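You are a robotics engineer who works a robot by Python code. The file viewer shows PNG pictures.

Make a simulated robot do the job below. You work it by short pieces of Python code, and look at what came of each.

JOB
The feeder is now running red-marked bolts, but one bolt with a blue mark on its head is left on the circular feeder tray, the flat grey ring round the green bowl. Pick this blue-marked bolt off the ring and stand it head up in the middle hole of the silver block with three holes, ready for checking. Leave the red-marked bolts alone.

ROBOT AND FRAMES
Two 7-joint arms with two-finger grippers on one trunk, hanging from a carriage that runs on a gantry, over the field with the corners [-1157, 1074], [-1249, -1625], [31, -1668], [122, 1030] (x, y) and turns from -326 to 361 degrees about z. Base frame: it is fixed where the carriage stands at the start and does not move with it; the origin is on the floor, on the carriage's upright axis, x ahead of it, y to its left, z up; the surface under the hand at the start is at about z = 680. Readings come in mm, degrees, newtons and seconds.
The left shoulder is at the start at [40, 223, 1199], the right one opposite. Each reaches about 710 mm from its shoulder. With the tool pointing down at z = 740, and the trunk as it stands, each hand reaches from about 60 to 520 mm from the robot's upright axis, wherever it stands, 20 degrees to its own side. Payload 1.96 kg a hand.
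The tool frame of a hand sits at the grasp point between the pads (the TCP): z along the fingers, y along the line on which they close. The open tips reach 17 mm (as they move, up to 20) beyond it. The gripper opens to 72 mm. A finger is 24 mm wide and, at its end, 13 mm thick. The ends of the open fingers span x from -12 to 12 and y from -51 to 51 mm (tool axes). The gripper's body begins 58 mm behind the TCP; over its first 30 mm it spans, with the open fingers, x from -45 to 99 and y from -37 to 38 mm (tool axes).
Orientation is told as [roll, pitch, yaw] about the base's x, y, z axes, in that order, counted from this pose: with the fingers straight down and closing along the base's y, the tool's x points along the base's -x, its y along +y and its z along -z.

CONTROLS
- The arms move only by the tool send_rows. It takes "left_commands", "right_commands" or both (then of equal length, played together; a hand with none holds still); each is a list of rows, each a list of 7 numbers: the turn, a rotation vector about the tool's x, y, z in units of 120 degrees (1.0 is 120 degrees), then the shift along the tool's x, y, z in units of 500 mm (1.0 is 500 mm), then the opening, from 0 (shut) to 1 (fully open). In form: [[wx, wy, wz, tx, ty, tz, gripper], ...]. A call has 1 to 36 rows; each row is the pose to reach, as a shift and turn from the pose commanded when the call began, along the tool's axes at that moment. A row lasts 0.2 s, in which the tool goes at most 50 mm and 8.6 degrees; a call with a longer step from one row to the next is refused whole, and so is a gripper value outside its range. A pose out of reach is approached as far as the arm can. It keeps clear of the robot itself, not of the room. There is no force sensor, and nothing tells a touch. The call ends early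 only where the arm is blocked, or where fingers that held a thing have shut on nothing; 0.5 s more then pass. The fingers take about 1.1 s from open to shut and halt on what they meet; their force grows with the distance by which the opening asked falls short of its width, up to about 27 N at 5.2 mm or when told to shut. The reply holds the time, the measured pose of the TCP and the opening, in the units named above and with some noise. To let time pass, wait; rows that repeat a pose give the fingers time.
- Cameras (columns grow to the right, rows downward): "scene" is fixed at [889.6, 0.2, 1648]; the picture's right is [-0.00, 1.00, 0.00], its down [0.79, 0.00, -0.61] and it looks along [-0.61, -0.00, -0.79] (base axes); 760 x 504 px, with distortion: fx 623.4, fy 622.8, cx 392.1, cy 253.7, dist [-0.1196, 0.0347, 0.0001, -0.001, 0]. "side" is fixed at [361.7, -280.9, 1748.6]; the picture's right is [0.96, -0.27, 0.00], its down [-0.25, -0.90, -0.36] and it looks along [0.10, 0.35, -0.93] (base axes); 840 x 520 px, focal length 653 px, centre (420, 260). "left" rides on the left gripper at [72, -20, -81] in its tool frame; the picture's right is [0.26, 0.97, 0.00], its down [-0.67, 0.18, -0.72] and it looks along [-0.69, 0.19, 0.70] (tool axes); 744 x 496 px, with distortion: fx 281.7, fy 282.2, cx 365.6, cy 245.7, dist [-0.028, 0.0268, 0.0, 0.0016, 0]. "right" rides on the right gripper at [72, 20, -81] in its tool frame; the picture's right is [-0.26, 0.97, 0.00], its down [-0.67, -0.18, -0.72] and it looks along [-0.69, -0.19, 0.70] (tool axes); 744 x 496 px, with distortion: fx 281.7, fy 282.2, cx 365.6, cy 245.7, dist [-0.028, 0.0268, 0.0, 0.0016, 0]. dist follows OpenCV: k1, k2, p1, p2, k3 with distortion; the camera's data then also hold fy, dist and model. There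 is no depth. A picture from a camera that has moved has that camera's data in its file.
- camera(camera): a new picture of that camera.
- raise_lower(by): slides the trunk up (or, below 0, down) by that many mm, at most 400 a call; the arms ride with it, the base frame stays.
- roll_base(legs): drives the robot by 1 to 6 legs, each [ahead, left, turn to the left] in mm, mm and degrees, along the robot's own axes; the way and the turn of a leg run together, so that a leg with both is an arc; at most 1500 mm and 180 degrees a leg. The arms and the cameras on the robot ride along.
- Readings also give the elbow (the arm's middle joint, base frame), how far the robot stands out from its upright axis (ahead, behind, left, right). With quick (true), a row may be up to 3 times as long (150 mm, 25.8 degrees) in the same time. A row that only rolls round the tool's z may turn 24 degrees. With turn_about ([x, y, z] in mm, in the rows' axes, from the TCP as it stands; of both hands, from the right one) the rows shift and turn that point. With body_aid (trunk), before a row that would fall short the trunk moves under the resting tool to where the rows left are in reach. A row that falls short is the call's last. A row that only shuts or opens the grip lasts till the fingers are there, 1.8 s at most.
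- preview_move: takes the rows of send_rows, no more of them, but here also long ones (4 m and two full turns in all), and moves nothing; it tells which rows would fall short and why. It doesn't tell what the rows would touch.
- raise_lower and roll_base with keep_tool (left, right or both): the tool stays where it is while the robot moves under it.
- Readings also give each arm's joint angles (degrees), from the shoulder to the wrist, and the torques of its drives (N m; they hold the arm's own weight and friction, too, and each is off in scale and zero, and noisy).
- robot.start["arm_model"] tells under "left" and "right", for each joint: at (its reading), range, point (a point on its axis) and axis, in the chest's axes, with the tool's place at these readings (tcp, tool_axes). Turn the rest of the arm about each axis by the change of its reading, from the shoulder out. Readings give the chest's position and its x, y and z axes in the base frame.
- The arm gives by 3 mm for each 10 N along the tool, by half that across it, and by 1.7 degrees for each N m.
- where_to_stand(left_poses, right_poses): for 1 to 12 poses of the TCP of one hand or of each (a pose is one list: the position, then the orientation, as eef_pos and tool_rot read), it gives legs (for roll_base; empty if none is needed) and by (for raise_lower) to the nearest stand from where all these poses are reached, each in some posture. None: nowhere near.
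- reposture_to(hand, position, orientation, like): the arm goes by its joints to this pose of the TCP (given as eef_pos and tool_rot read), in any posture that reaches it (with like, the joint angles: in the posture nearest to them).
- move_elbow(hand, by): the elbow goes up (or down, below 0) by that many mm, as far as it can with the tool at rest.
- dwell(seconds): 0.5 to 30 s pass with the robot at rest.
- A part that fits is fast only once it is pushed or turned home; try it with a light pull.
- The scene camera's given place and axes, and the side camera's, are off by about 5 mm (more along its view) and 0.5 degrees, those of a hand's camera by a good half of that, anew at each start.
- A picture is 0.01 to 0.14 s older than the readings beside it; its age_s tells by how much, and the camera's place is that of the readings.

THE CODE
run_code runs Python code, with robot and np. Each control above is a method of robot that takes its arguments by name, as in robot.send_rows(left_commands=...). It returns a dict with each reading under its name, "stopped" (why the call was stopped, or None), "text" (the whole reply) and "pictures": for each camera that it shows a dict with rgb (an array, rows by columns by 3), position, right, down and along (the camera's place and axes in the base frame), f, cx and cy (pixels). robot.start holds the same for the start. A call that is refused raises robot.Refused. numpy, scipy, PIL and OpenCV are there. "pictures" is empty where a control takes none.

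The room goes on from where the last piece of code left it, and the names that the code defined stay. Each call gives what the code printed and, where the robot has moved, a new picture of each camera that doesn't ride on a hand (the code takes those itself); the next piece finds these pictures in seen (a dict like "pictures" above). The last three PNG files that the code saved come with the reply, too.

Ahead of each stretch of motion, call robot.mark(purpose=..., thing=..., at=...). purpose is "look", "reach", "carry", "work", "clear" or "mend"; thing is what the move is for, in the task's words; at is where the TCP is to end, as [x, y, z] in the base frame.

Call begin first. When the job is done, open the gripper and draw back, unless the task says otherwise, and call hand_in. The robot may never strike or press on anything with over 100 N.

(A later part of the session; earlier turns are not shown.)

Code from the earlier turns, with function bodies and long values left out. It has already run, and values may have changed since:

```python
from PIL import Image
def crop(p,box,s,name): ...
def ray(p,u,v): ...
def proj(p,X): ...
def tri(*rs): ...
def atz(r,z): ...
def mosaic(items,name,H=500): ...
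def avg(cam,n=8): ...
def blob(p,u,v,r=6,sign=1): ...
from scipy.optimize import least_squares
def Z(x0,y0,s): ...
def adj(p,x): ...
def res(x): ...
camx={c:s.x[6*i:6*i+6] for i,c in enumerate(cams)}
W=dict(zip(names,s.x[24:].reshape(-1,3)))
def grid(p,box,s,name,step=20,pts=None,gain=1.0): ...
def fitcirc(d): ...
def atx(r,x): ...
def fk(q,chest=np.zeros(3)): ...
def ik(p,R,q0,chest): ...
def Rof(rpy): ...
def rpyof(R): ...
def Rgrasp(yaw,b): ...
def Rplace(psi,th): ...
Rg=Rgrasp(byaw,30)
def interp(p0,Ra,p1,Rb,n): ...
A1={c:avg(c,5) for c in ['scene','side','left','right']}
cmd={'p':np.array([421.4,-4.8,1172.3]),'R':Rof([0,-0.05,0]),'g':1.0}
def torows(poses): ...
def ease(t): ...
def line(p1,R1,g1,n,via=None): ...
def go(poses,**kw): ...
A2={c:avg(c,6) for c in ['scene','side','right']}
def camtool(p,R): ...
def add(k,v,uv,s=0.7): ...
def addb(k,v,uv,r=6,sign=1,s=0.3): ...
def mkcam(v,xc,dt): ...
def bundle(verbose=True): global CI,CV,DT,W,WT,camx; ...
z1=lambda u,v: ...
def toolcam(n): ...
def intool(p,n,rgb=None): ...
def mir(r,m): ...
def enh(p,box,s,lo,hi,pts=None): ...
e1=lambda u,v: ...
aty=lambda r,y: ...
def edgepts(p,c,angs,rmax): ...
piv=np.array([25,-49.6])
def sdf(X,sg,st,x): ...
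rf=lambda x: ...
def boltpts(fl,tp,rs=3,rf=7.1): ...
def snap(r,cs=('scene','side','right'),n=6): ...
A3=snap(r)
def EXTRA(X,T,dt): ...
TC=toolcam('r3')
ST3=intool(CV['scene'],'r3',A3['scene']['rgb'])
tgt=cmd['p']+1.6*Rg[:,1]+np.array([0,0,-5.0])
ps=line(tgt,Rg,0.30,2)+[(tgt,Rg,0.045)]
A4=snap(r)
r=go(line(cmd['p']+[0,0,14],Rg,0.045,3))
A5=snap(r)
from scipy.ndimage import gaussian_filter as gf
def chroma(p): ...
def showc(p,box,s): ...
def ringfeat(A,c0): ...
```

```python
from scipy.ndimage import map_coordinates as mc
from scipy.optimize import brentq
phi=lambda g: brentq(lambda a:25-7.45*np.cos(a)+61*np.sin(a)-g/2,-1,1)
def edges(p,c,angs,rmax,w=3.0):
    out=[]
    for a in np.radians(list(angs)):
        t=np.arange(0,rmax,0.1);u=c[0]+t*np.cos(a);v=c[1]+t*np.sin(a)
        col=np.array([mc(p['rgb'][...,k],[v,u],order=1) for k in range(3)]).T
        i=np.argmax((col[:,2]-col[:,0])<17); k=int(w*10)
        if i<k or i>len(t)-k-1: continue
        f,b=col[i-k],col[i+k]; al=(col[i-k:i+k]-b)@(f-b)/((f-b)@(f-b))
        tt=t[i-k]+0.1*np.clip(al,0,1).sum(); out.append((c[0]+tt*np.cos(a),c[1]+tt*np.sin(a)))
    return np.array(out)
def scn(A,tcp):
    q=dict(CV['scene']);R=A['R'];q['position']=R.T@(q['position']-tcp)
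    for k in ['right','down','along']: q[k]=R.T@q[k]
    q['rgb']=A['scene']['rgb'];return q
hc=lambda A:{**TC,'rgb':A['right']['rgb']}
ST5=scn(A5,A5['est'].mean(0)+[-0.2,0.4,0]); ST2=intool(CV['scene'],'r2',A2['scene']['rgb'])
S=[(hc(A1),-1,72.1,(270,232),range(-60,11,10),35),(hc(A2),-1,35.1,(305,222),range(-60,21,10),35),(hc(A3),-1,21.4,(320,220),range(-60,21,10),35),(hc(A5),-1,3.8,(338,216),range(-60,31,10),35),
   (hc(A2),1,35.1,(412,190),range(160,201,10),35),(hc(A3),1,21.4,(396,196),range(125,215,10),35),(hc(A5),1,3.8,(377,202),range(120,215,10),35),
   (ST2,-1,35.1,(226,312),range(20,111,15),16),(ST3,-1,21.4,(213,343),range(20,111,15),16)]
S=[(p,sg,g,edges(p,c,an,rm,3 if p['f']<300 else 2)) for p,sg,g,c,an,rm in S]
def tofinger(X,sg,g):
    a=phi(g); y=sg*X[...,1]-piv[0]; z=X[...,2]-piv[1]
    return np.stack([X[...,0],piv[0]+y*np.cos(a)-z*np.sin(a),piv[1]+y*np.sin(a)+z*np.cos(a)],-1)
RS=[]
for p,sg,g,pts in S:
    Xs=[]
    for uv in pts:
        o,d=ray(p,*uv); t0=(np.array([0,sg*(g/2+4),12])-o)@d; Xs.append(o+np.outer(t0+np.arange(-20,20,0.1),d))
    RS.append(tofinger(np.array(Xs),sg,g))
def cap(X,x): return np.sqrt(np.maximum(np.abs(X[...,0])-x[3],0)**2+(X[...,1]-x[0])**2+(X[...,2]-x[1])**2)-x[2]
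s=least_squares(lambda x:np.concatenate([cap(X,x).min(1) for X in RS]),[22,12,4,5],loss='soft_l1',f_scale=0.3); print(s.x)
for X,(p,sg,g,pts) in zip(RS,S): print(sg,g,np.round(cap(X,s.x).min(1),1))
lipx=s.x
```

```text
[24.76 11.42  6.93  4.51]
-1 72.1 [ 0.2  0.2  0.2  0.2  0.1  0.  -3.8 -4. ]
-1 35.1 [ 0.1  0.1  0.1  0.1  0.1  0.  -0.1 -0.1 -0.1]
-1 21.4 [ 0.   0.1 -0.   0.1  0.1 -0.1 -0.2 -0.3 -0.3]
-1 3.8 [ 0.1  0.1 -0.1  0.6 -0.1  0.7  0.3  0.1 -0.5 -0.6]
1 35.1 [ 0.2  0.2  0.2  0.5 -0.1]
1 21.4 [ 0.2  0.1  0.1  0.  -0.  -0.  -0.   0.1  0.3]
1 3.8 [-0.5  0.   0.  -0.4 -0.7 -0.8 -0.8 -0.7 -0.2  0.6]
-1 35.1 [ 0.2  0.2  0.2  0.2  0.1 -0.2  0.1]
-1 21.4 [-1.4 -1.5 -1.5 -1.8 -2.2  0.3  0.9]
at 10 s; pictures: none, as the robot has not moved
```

```python
c=dict(A5['c']); c['position']=c['position']+[-0.25,0.55,0]
tp5=atz(ray(c,350.3,150.8),985.2); le=atz(ray(c,352.5,237.2),991)
dv=np.array([np.cos(np.radians(104)),np.sin(np.radians(104)),0]); yv=Rg[:,1]
fl5=le+8.1*yv; fl5[2]=990; print(tp5,fl5,np.degrees(np.arctan2(*(tp5-fl5)[1::-1])),np.linalg.norm(tp5-fl5))
G=fl5-Rg@np.array([-4.5,0,10.7]); G[2]=1002; print(G)
tgt=G-np.array([-0.8,0.8,-0.4])
robot.mark(purpose='mend',thing='blue-marked bolt',at=[float(x) for x in G])
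ps=[(cmd['p'],Rg,0.35)]; cmd['g']=0.35
ps+=line(tgt,Rg,0.35,4,via=tgt+[0,0,9])
r=go(ps)
A6=snap(r)
sph=lambda g:[(np.array([[x,sg*g/2,10.7] for x in (-4.5,4.5) for sg in (-1,0,1)]),(255,0,0))]
grid(hc(A6),(290,110,430,260),7,'a.png',step=10,gain=1.3,pts=sph(25)+sph(16))
grid(A6['scene'],(170,315,260,395),11,'b.png',step=10,gain=1.5);
```

```text
[ 546.24 -183.76  985.2 ] [ 556.26 -223.34  990.  ] 104.20359229994811 41.11585828056147
[ 556.61 -224.75 1002.  ]
stopped None t 11.7 
cmd [ 557.41 -225.55 1002.4 ] [  0.    30.   -75.94] 
read [557.9, -223.7, 1003.2] [0.3, 30.1, -75.7] gap 24.9 
q [108.0, 29.7, 23.0, 43.9, 30.6, -79.8, 29.7] tau [14.95, -1.43, 2.49, -4.02, -0.24, -0.31, -0.07] elbow [339.2, -233.5, 1245.0] chest [70.2, 111.3, 1199.5]
est-cmd
 [[ 0.49  1.85  0.8 ]
 [ 0.46  0.87  1.22]
 [-0.63  0.23 -0.14]]
at 12 s; pictures: scene, side, a.png, b.png
```

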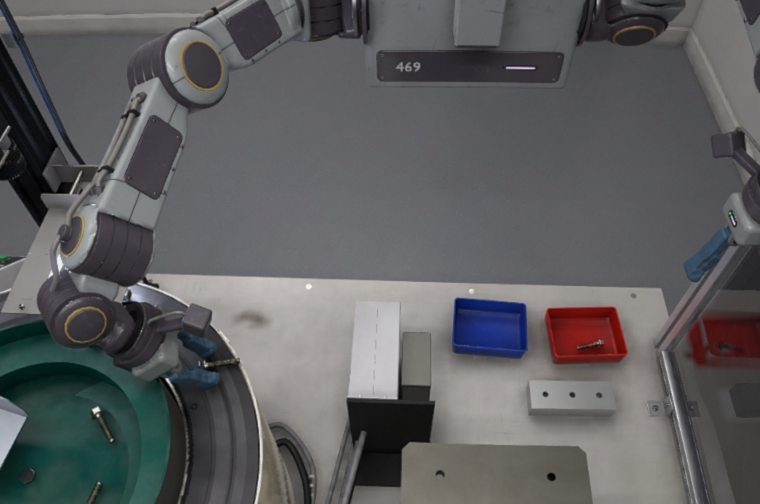

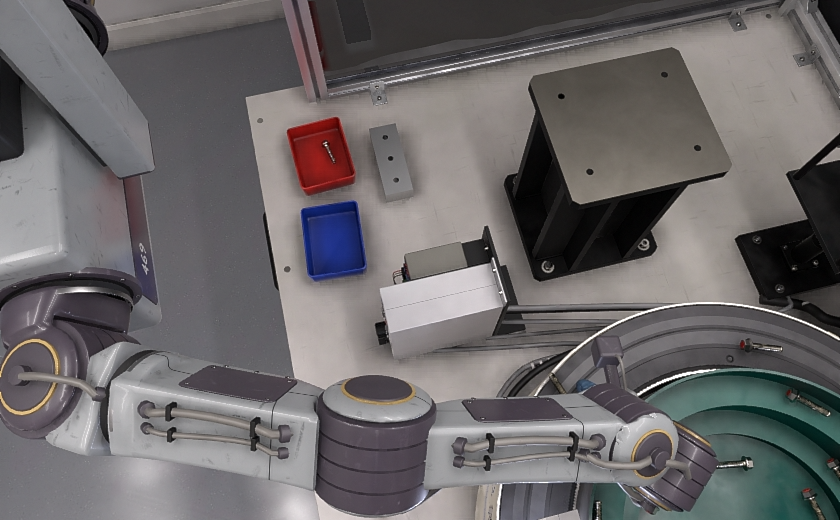

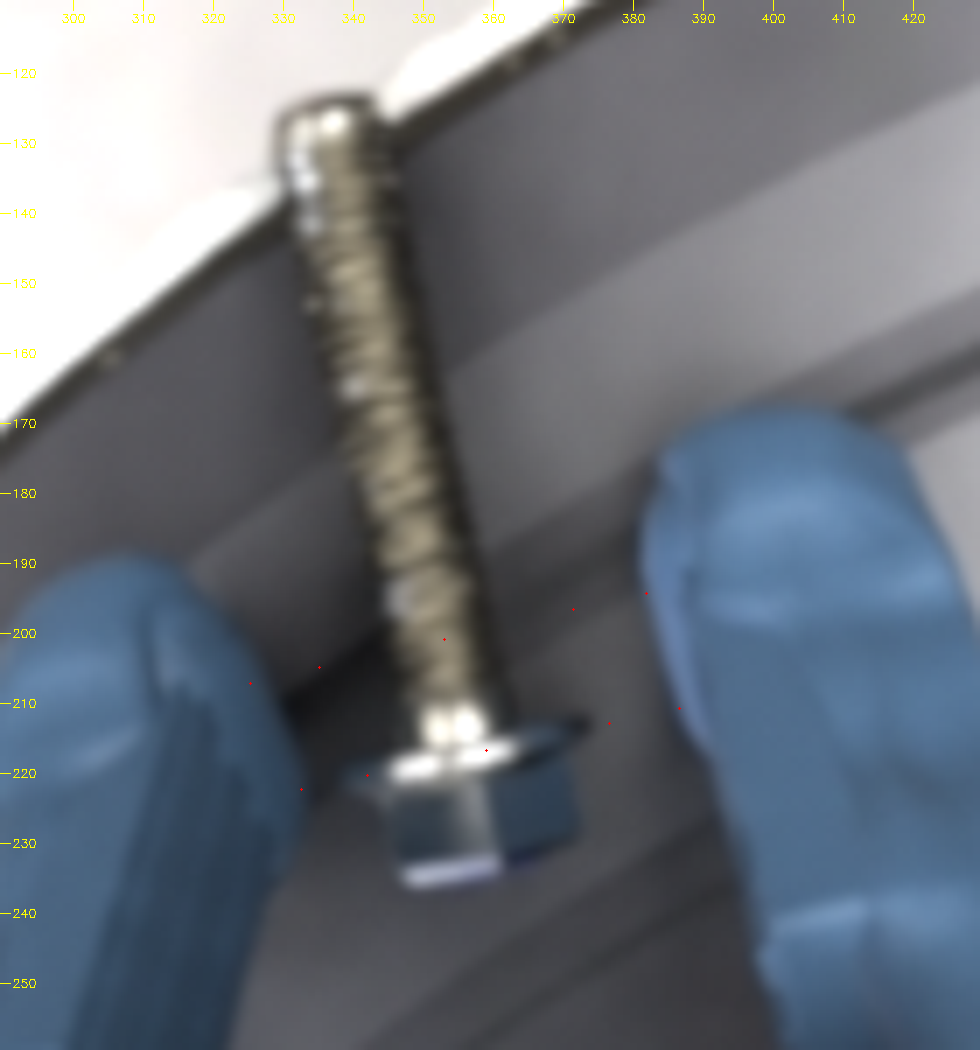

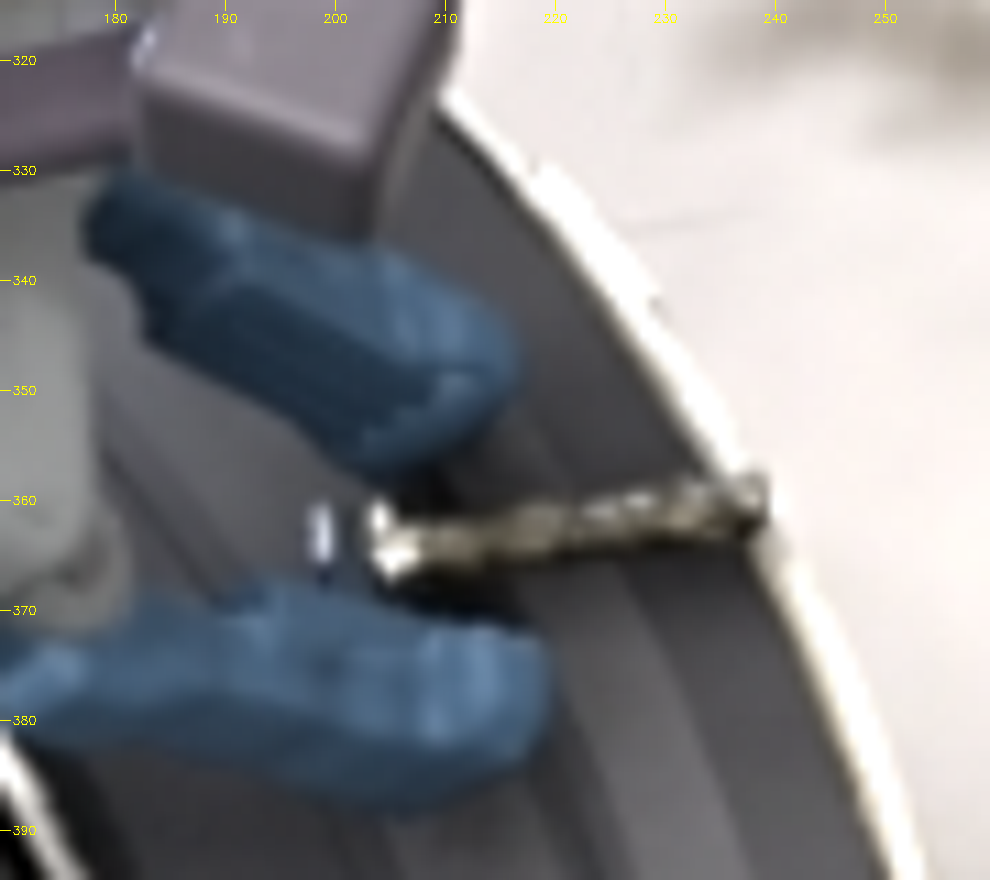

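```python
tgt=cmd['p']-1.0*Rg[:,1]+0.4*dv+np.array([0,0,-2.5])
robot.mark(purpose='mend',thing='blue-marked bolt',at=[float(x) for x in tgt])
r=go(line(tgt,Rg,0.35,2))
A7=snap(r)
Image.fromarray(np.hstack([grid(hc(A),(300,110,420,250),7,None,step=10,gain=1.3,pts=sph(25)+sph(16)) for A in (A6,A7)])).save('a.png')
Image.fromarray(np.hstack([grid(A['scene'],(180,325,250,395),11,None,step=10,gain=1.5) for A in (A6,A7)])).save('b.png')
```

```text
stopped None t 12.5 
cmd [ 556.34 -225.41  999.9 ] [  0.    30.   -75.94] 
read [556.7, -225.3, 1000.6] [0.3, 30.1, -75.7] gap 24.9 
q [108.3, 30.1, 23.1, 44.8, 30.8, -79.1, 29.4] tau [14.69, -1.63, 2.53, -3.88, -0.22, -0.35, -0.06] elbow [341.2, -234.0, 1246.5] chest [70.2, 111.2, 1199.5]
est-cmd
 [[ 0.36  0.11  0.7 ]
 [ 0.23 -0.57  1.32]
 [-1.05 -0.48  0.99]]
at 12 s; pictures: scene, side, a.png, b.png
```

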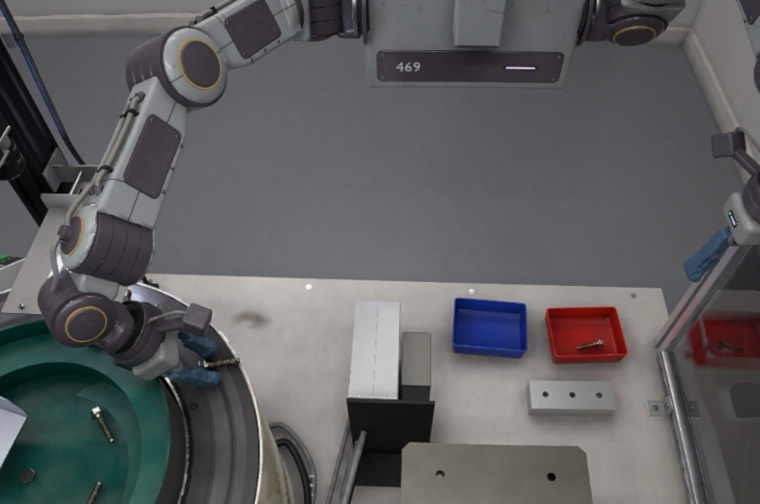

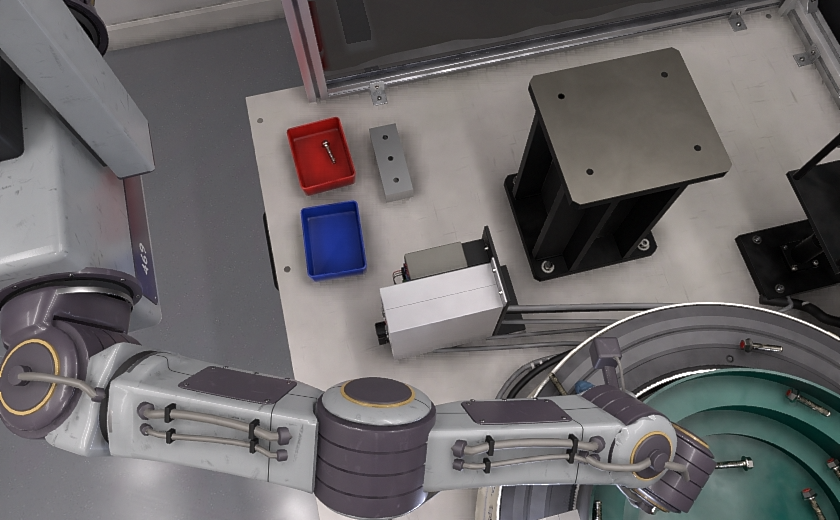

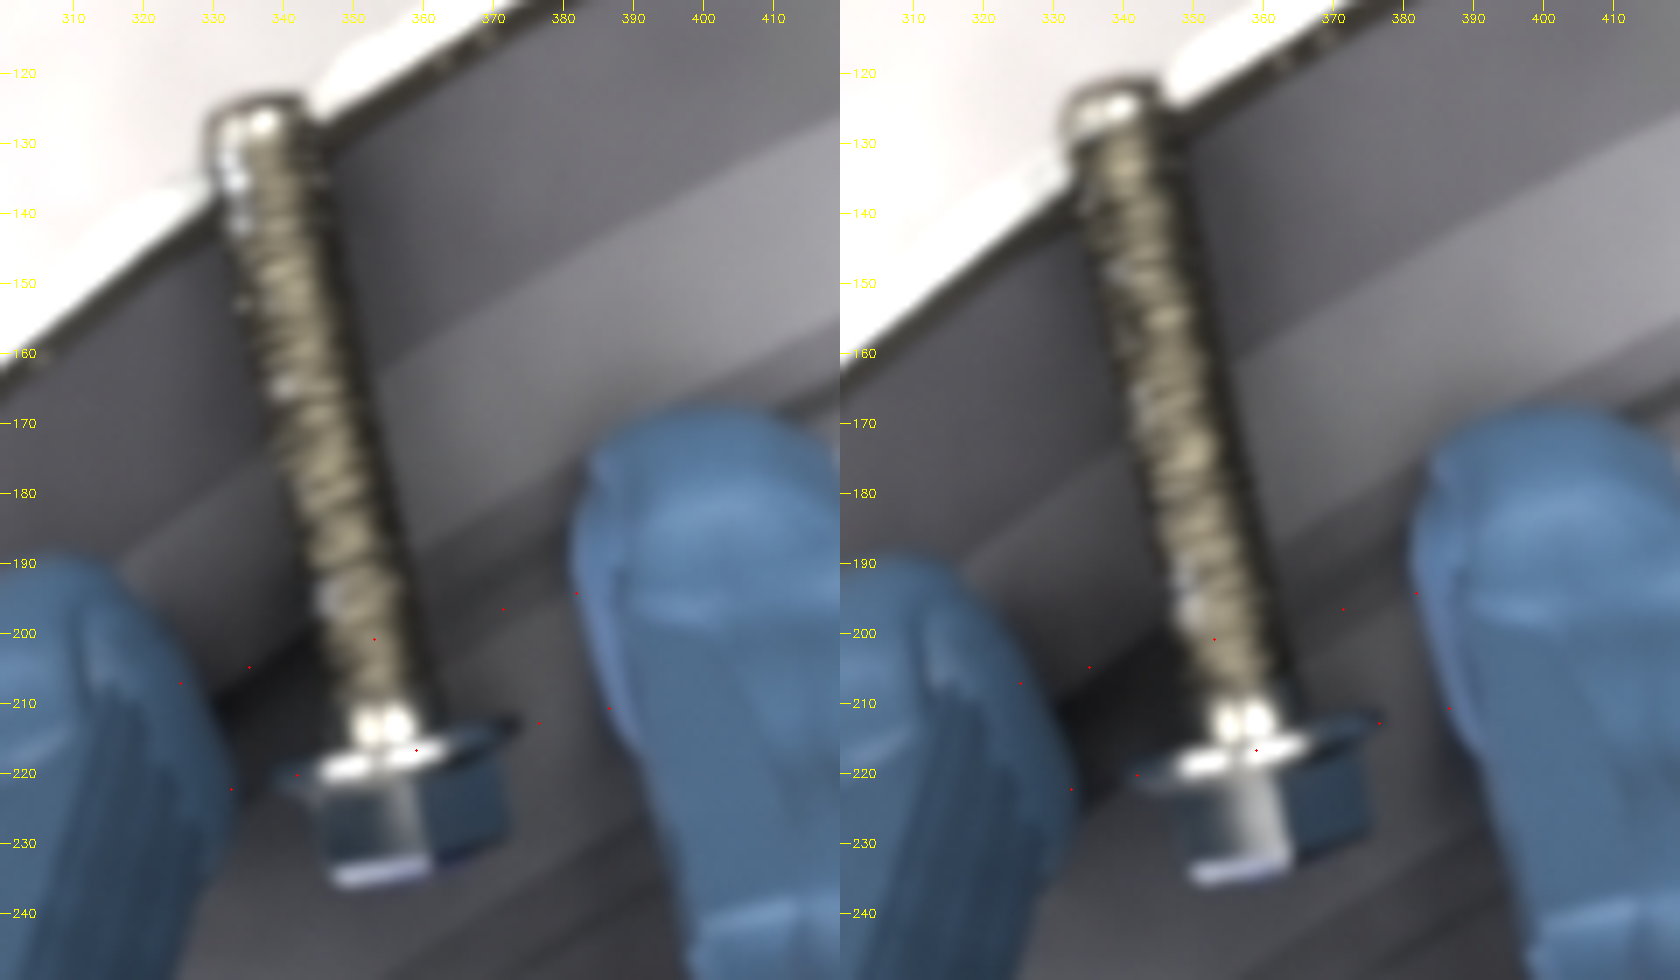

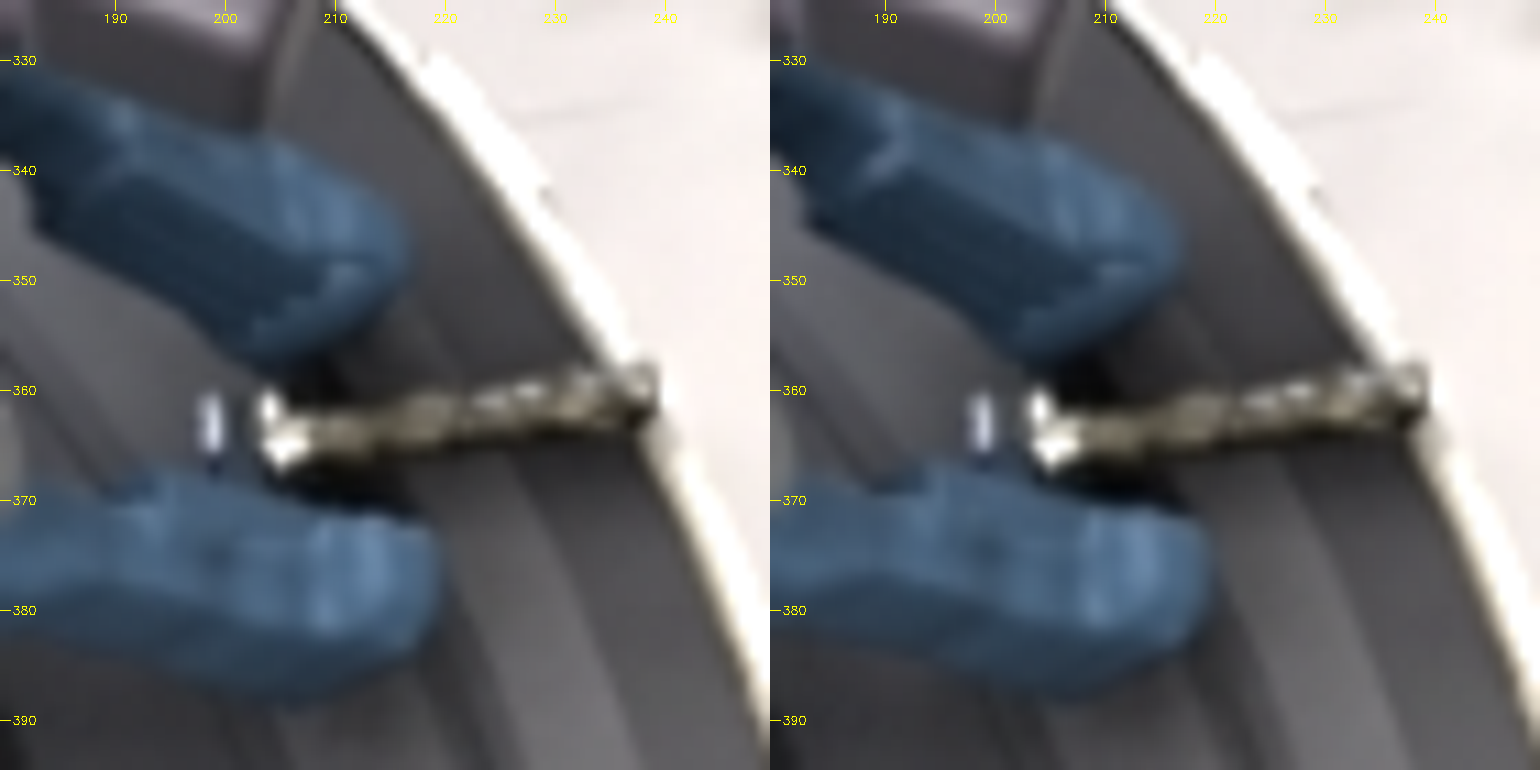

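```python
robot.mark(purpose='mend',thing='blue-marked bolt',at=[float(x) for x in cmd['p']])
GG=0.18
r=go([(cmd['p'],Rg,GG)])
A8=snap(r)
Image.fromarray(np.hstack([grid(hc(A),(300,110,420,250),7,None,step=10,gain=1.3,pts=sph(16)) for A in (A7,A8)])).save('a.png')
if r['right_finger_gap']>14.5:
    robot.mark(purpose='carry',thing='blue-marked bolt',at=[469,283,740])
    r=go(line(cmd['p']+[0,0,14],Rg,GG,3))
    A9=snap(r)
    Image.fromarray(np.hstack([grid(hc(A),(310,110,400,250),7,None,step=10,gain=1.3,pts=sph(16)) for A in (A7,A8,A9)])).save('a.png')
    Image.fromarray(np.hstack([grid(A['scene'],(180,325,250,395),11,None,step=10,gain=1.5) for A in (A8,A9)])).save('b.png')
```

```text
stopped None t 13.4 
cmd [ 556.34 -225.41  999.9 ] [  0.    30.   -75.94] 
read [556.8, -225.2, 1000.5] [-0.2, 30.2, -75.9] gap 16.5 
q [107.8, 29.6, 22.8, 43.8, 30.5, -80.0, 29.7] tau [14.47, -1.81, 2.23, -4.06, -0.32, -0.34, -0.01] elbow [341.4, -229.8, 1246.7] chest [70.2, 111.2, 1199.5]
est-cmd
 [[ 0.46  0.21  0.6 ]
 [ 0.33 -0.    0.44]
 [-0.44 -0.12  1.03]]
stopped None t 14.8 
cmd [ 556.34 -225.41 1013.9 ] [  0.    30.   -75.94] 
read [556.4, -225.2, 1014.1] [-0.2, 30.2, -75.9] gap 16.5 
q [109.8, 29.4, 21.7, 44.3, 31.1, -81.3, 29.7] tau [13.88, -1.7, 2.24, -4.39, -0.33, -0.34, -0.03] elbow [336.4, -230.4, 1252.9] chest [70.2, 111.2, 1199.5]
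est-cmd
 [[ 0.06  0.21  0.2 ]
 [-0.27 -0.5   0.94]
 [-0.88 -0.94  0.22]]
at 15 s; pictures: scene, side, a.png, b.png
```

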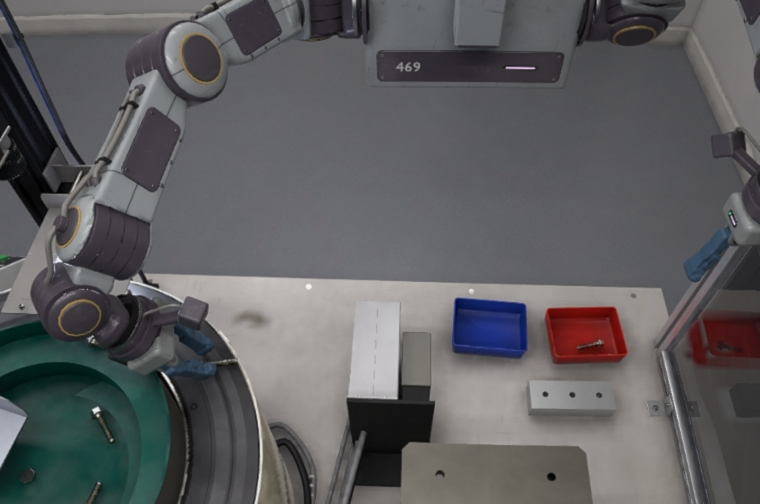

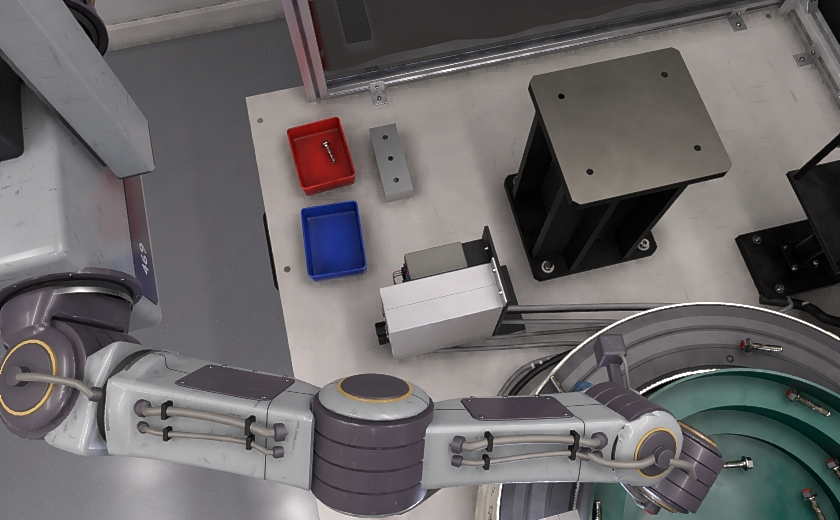

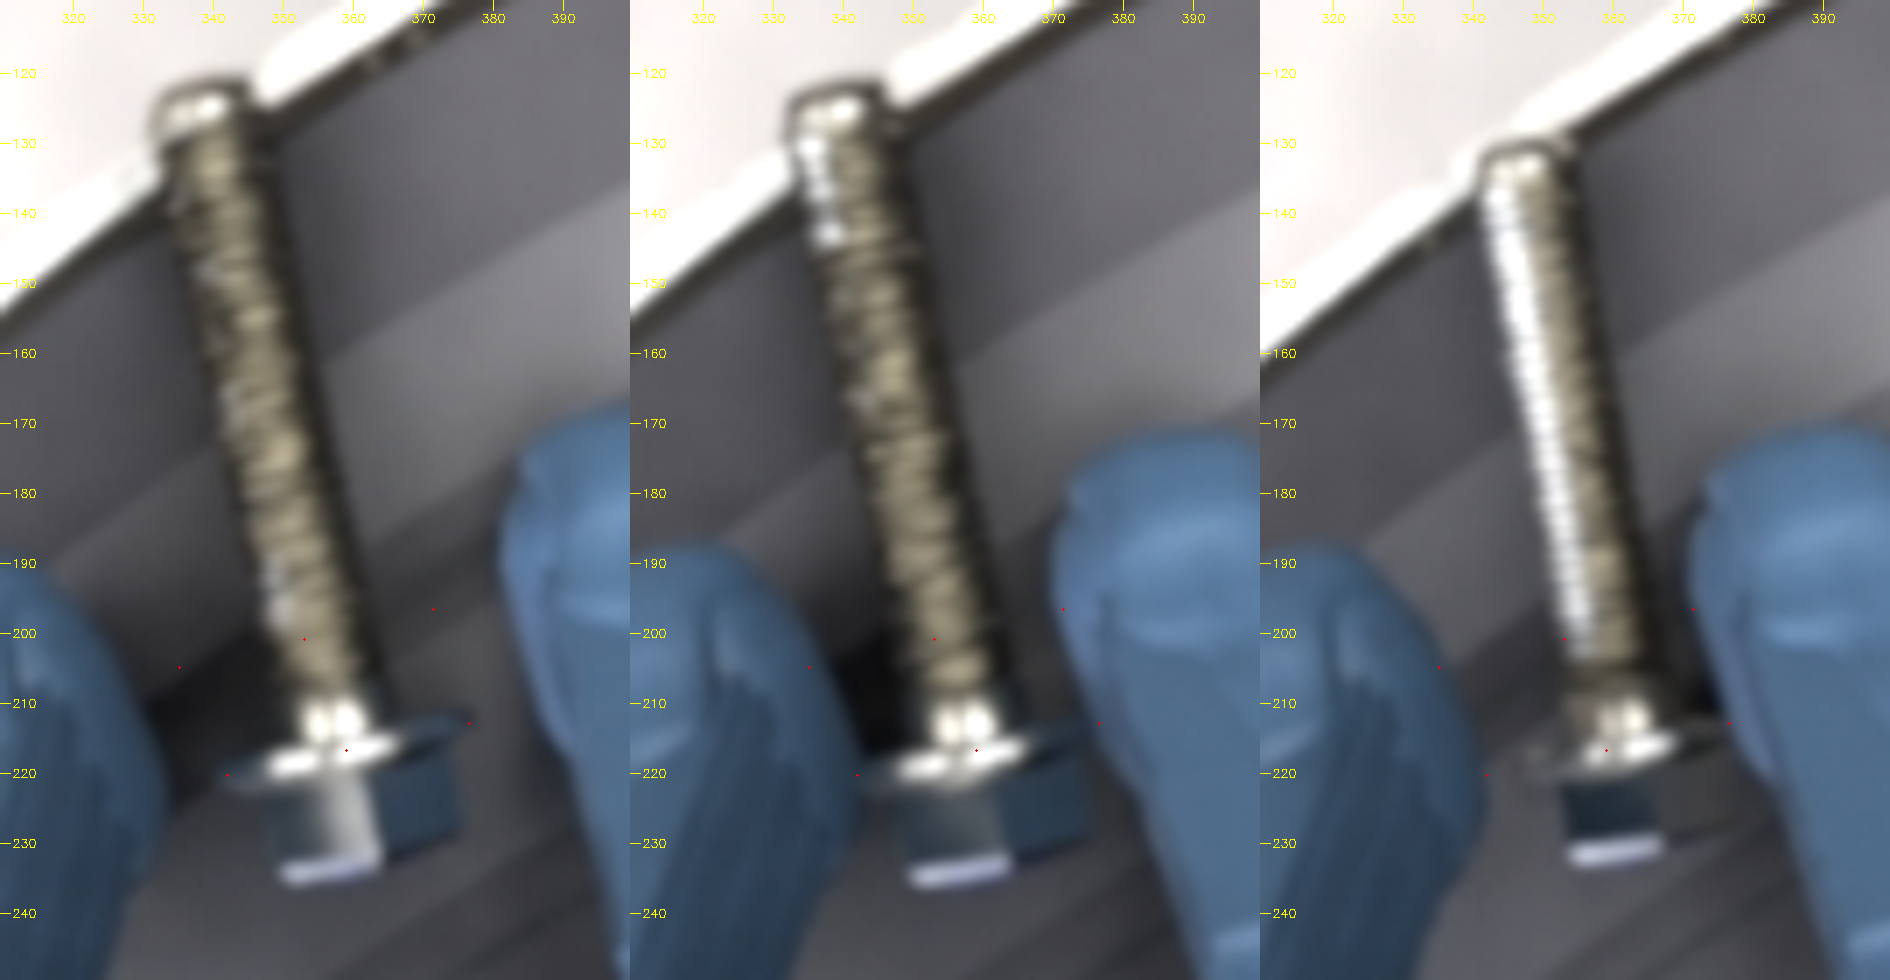

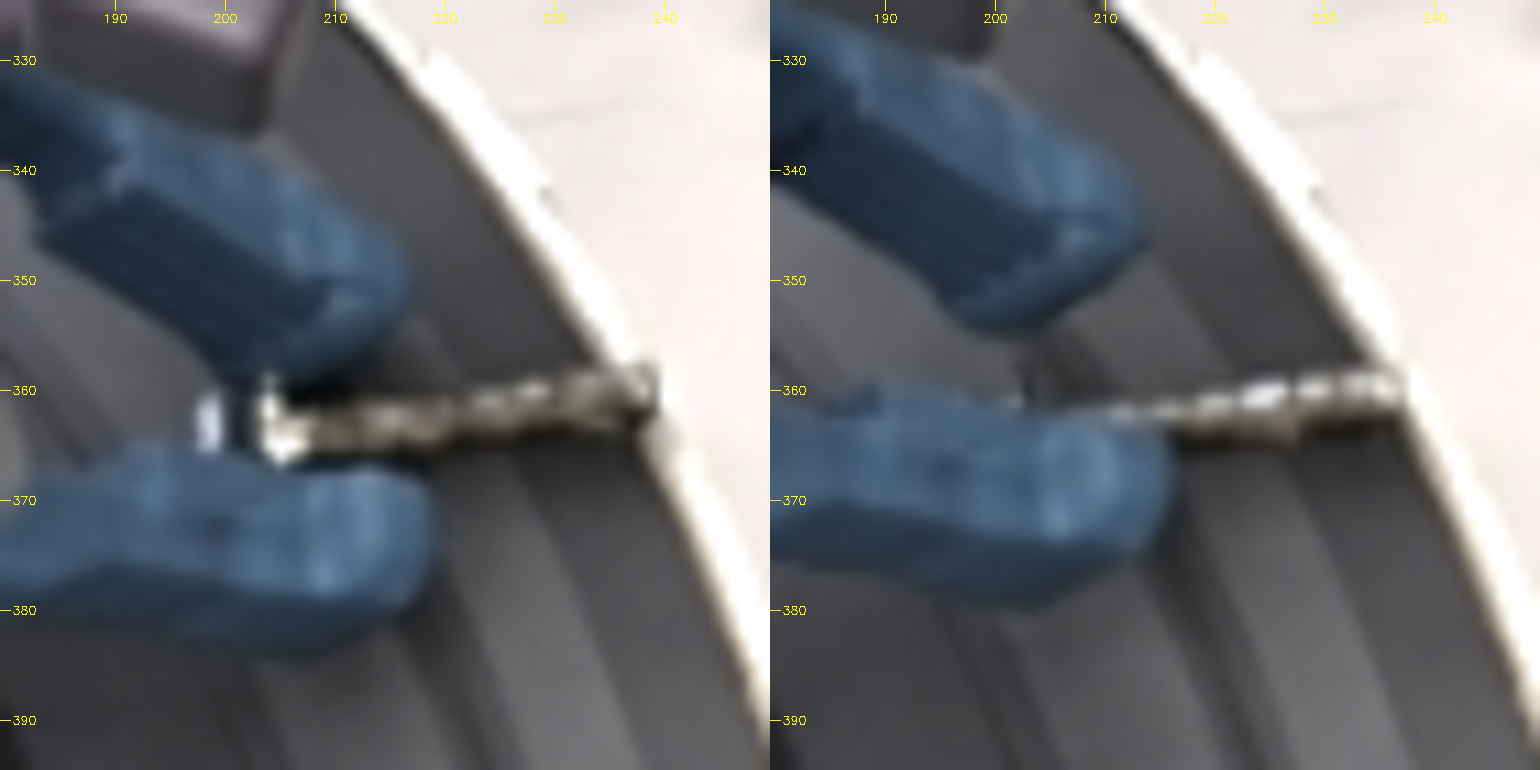

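```python
def campose(A):
    c=mkcam(dict(p=A['right'],cam='right',tcp=A['est'].mean(0),R=A['R']),camx['right'],0); return c
c=campose(A9)
tp9=atz(ray(c,346.3,129.7),985.0); fl9=atz(ray(c,362.5,215.8),989.7)
print(tp9,fl9,np.linalg.norm(tp9-fl9),np.degrees(np.arctan2(*(tp9-fl9)[1::-1])))
a9=(tp9-fl9)/np.linalg.norm(tp9-fl9)
G=fl9+8.7*a9-Rg@np.array([-4.5,0,10.1]); print(G)
tgt=G-np.array([-0.3,-0.1,0]); tgt[2]=998.7
robot.mark(purpose='mend',thing='blue-marked bolt',at=[float(x) for x in G])
r=go(line(tgt,Rg,GG,4,via=tgt+[0,0,13]))
A10=snap(r)
grid(hc(A10),(300,125,420,265),7,'a.png',step=10,gain=1.3,pts=sph(7))
grid(A10['scene'],(180,325,250,395),11,'b.png',step=10,gain=1.5);
```

```text
[ 546.48 -186.72  985.  ] [ 555.4  -226.55  989.7 ] 41.08129738374453 102.62402519734815
[ 553.79 -219.23  999.7 ]
stopped stopped in row 3 (right hand): the held thing left the tool; the commanded pose is now the measured one t 15.7 
cmd [ 554.09 -219.13  998.7 ] [  0.    30.   -75.94] 
read [553.7, -219.1, 1010.5] [-0.2, 30.2, -75.9] gap 12.5 
q [110.2, 29.9, 22.8, 46.6, 31.9, -79.1, 29.6] tau [14.14, -1.64, 2.61, -3.86, -0.22, -0.33, -0.06] elbow [336.7, -233.5, 1255.4] chest [70.1, 111.3, 1199.5]
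est-cmd
 [[-0.39  0.03 11.8 ]
 [ 0.08 -1.98 11.24]
 [-0.46 -2.33 10.51]]
at 16 s; pictures: scene, side, a.png, b.png
```

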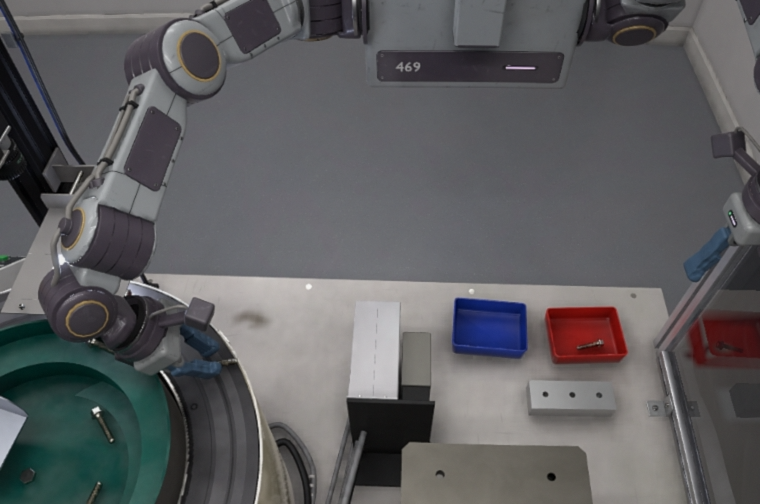

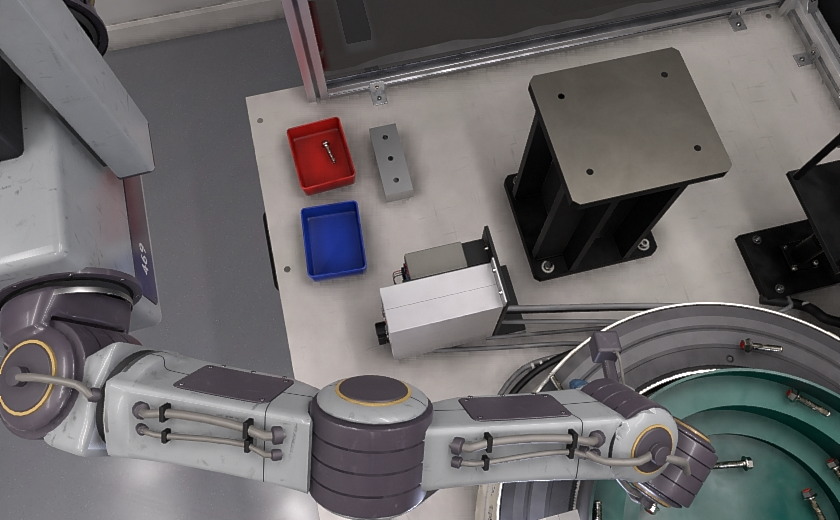

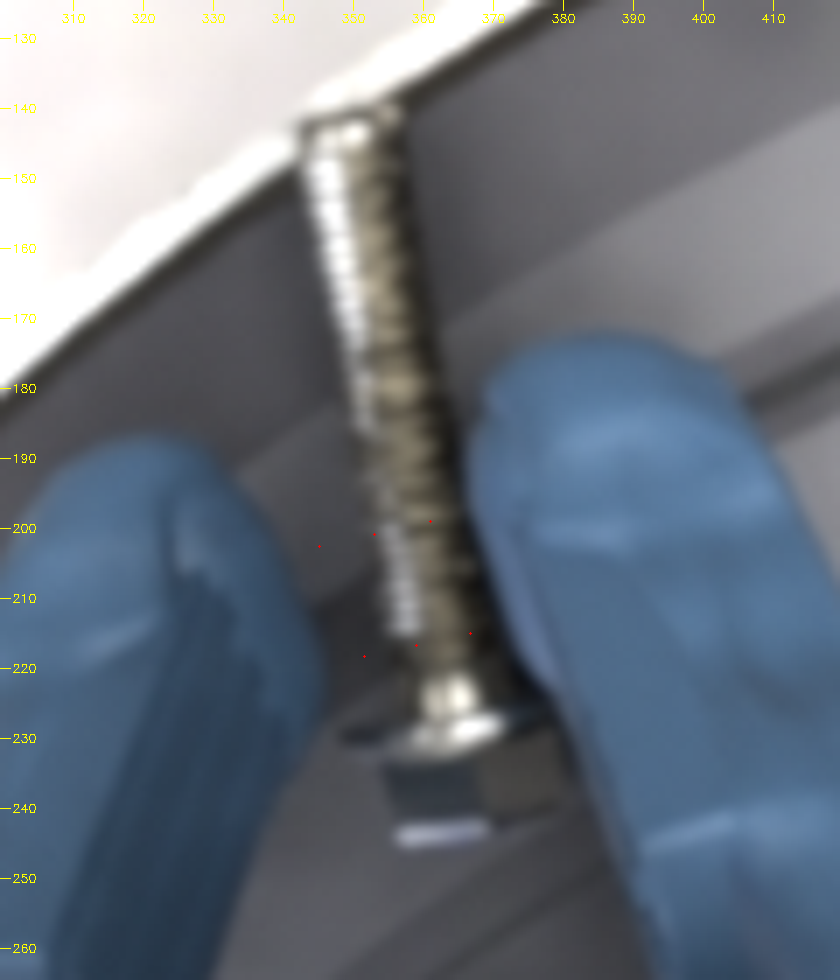

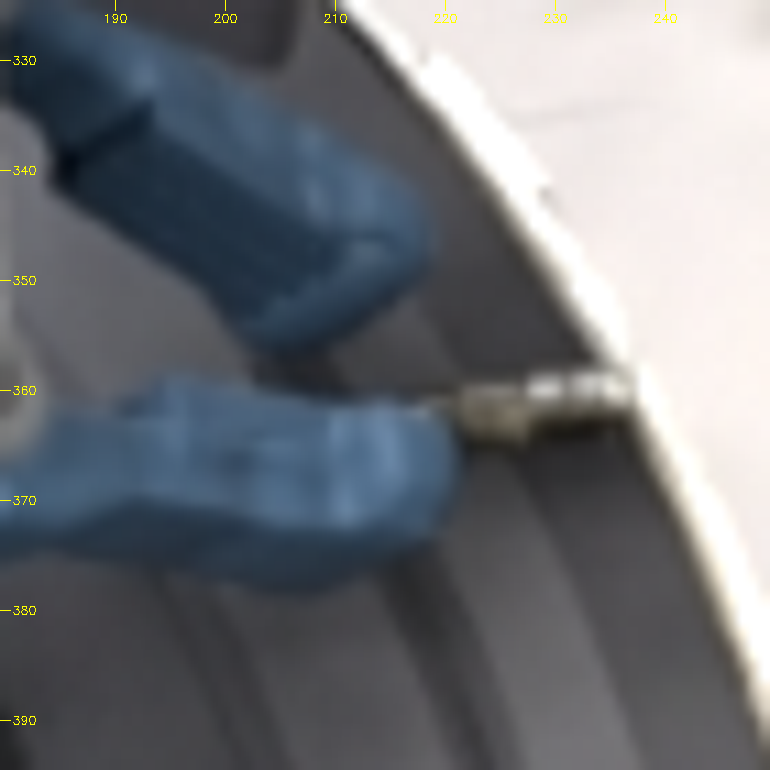

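```python
cmd['p']=A10['est'].mean(0); cmd['R']=A10['R']
c=campose(A10)
tp9=atz(ray(c,348.7,140.5),985.0); fl9=atz(ray(c,364.5,228),989.7)
print(tp9,fl9,np.linalg.norm(tp9-fl9),np.degrees(np.arctan2(*(tp9-fl9)[1::-1])))
a9=(tp9-fl9)/np.linalg.norm(tp9-fl9)
Rg2=Rgrasp(103,30)
G=fl9+8.7*a9-Rg2@np.array([-4.5,0,10.1]); print(G)
tgt=G.copy(); tgt[2]=999.0
robot.mark(purpose='mend',thing='blue-marked bolt',at=[float(x) for x in G])
r=go(line(tgt,Rg2,GG,3,via=tgt+[0,0,8]))
A11=snap(r)
grid(hc(A11),(300,125,420,265),7,'a.png',step=10,gain=1.3,pts=sph(7))
grid(A11['scene'],(180,325,250,395),11,'b.png',step=10,gain=1.5);
```

```text
[ 546.17 -186.56  985.  ] [ 554.71 -226.34  989.7 ] 40.95131630080122 102.12549510315743
[ 553.15 -219.01  999.7 ]
stopped None t 16.9 
cmd [ 553.15 -219.01  999.  ] [  0.  30. -77.] 
read [554.3, -218.1, 998.9] [0.3, 30.1, -76.9] gap 12.5 
q [109.6, 31.1, 24.7, 48.2, 32.4, -76.2, 30.0] tau [13.68, -1.61, 2.45, -3.44, -0.16, -0.08, -0.06] elbow [335.3, -237.8, 1250.2] chest [70.3, 111.1, 1199.5]
est-cmd
 [[ 1.15  0.91 -0.1 ]
 [ 0.38 -0.98  2.12]
 [ 0.01 -0.84  0.67]]
at 17 s; pictures: scene, side, a.png, b.png
```

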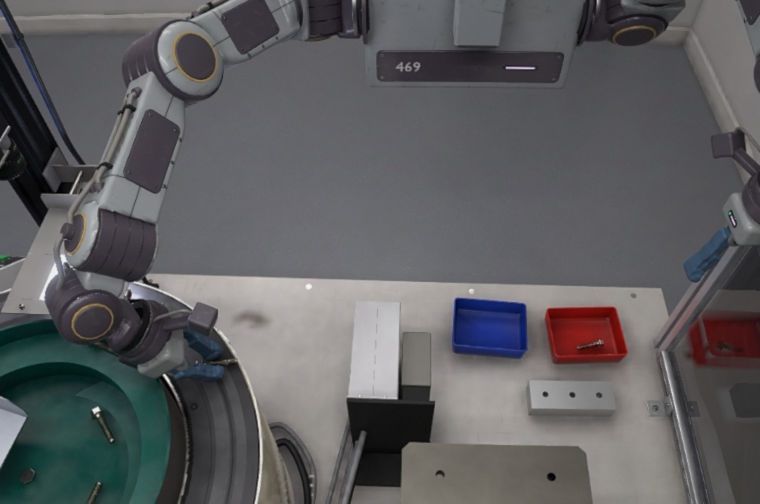

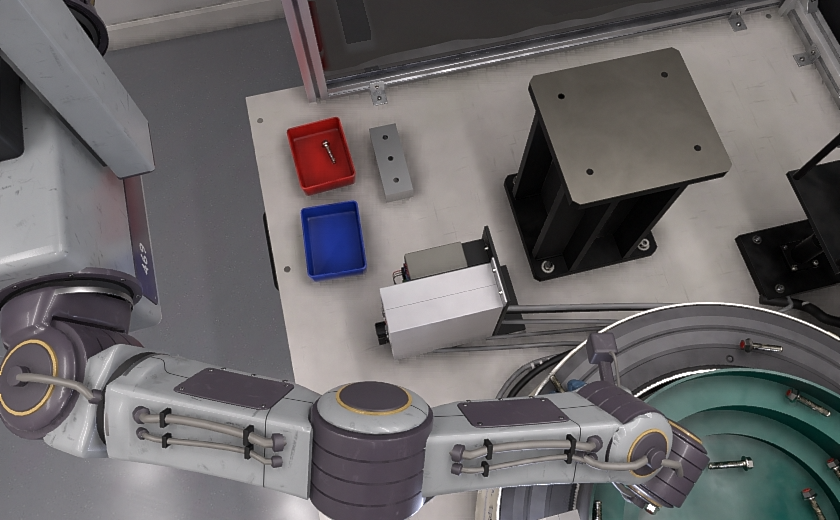

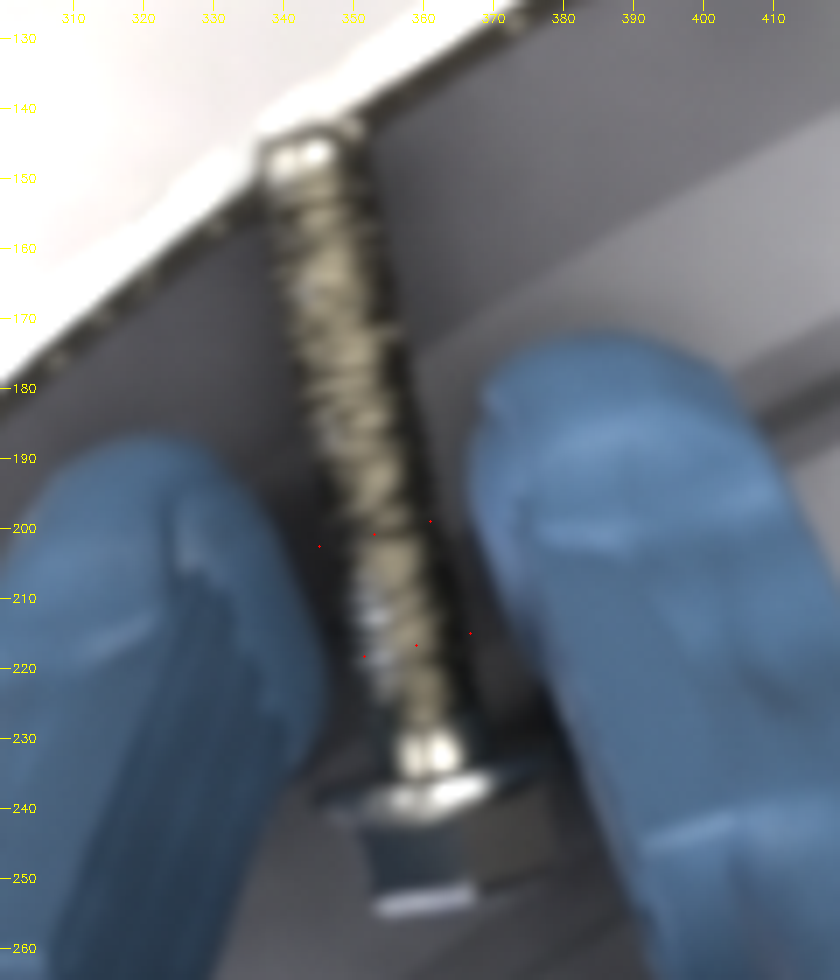

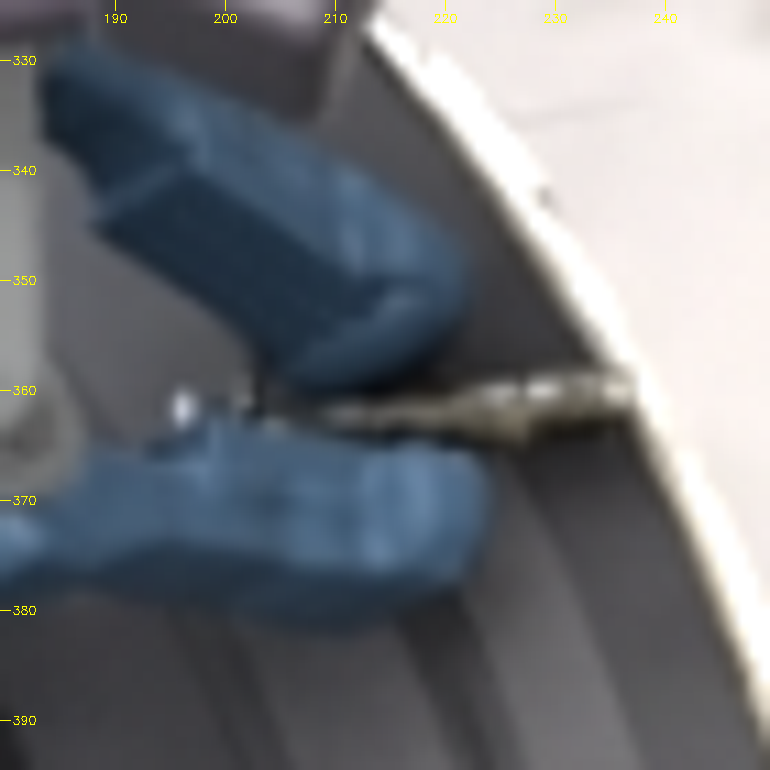

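```python
robot.mark(purpose='mend',thing='blue-marked bolt',at=[float(x) for x in cmd['p']])
r=go([(cmd['p'],Rg2,0.0)])
A12=snap(r)
Image.fromarray(np.hstack([grid(hc(A),(310,125,400,265),7,None,step=10,gain=1.3,pts=sph(7)) for A in (A11,A12)])).save('a.png')
Image.fromarray(np.hstack([grid(A['scene'],(180,325,250,395),11,None,step=10,gain=1.5) for A in (A11,A12)])).save('b.png')
```

```text
stopped None t 17.8 
cmd [ 553.15 -219.01  999.  ] [  0.  30. -77.] 
read [553.1, -218.2, 999.0] [0.3, 30.1, -76.9] gap 7.8 
q [109.8, 31.3, 24.7, 48.6, 32.6, -75.9, 29.9] tau [13.68, -2.19, 2.48, -3.8, -0.37, -0.13, -0.04] elbow [337.0, -236.6, 1250.4] chest [70.2, 111.2, 1199.5]
est-cmd
 [[-0.05  0.81  0.  ]
 [ 0.18  0.62  0.42]
 [-0.79 -1.48  0.46]]
at 18 s; pictures: scene, side, a.png, b.png
```

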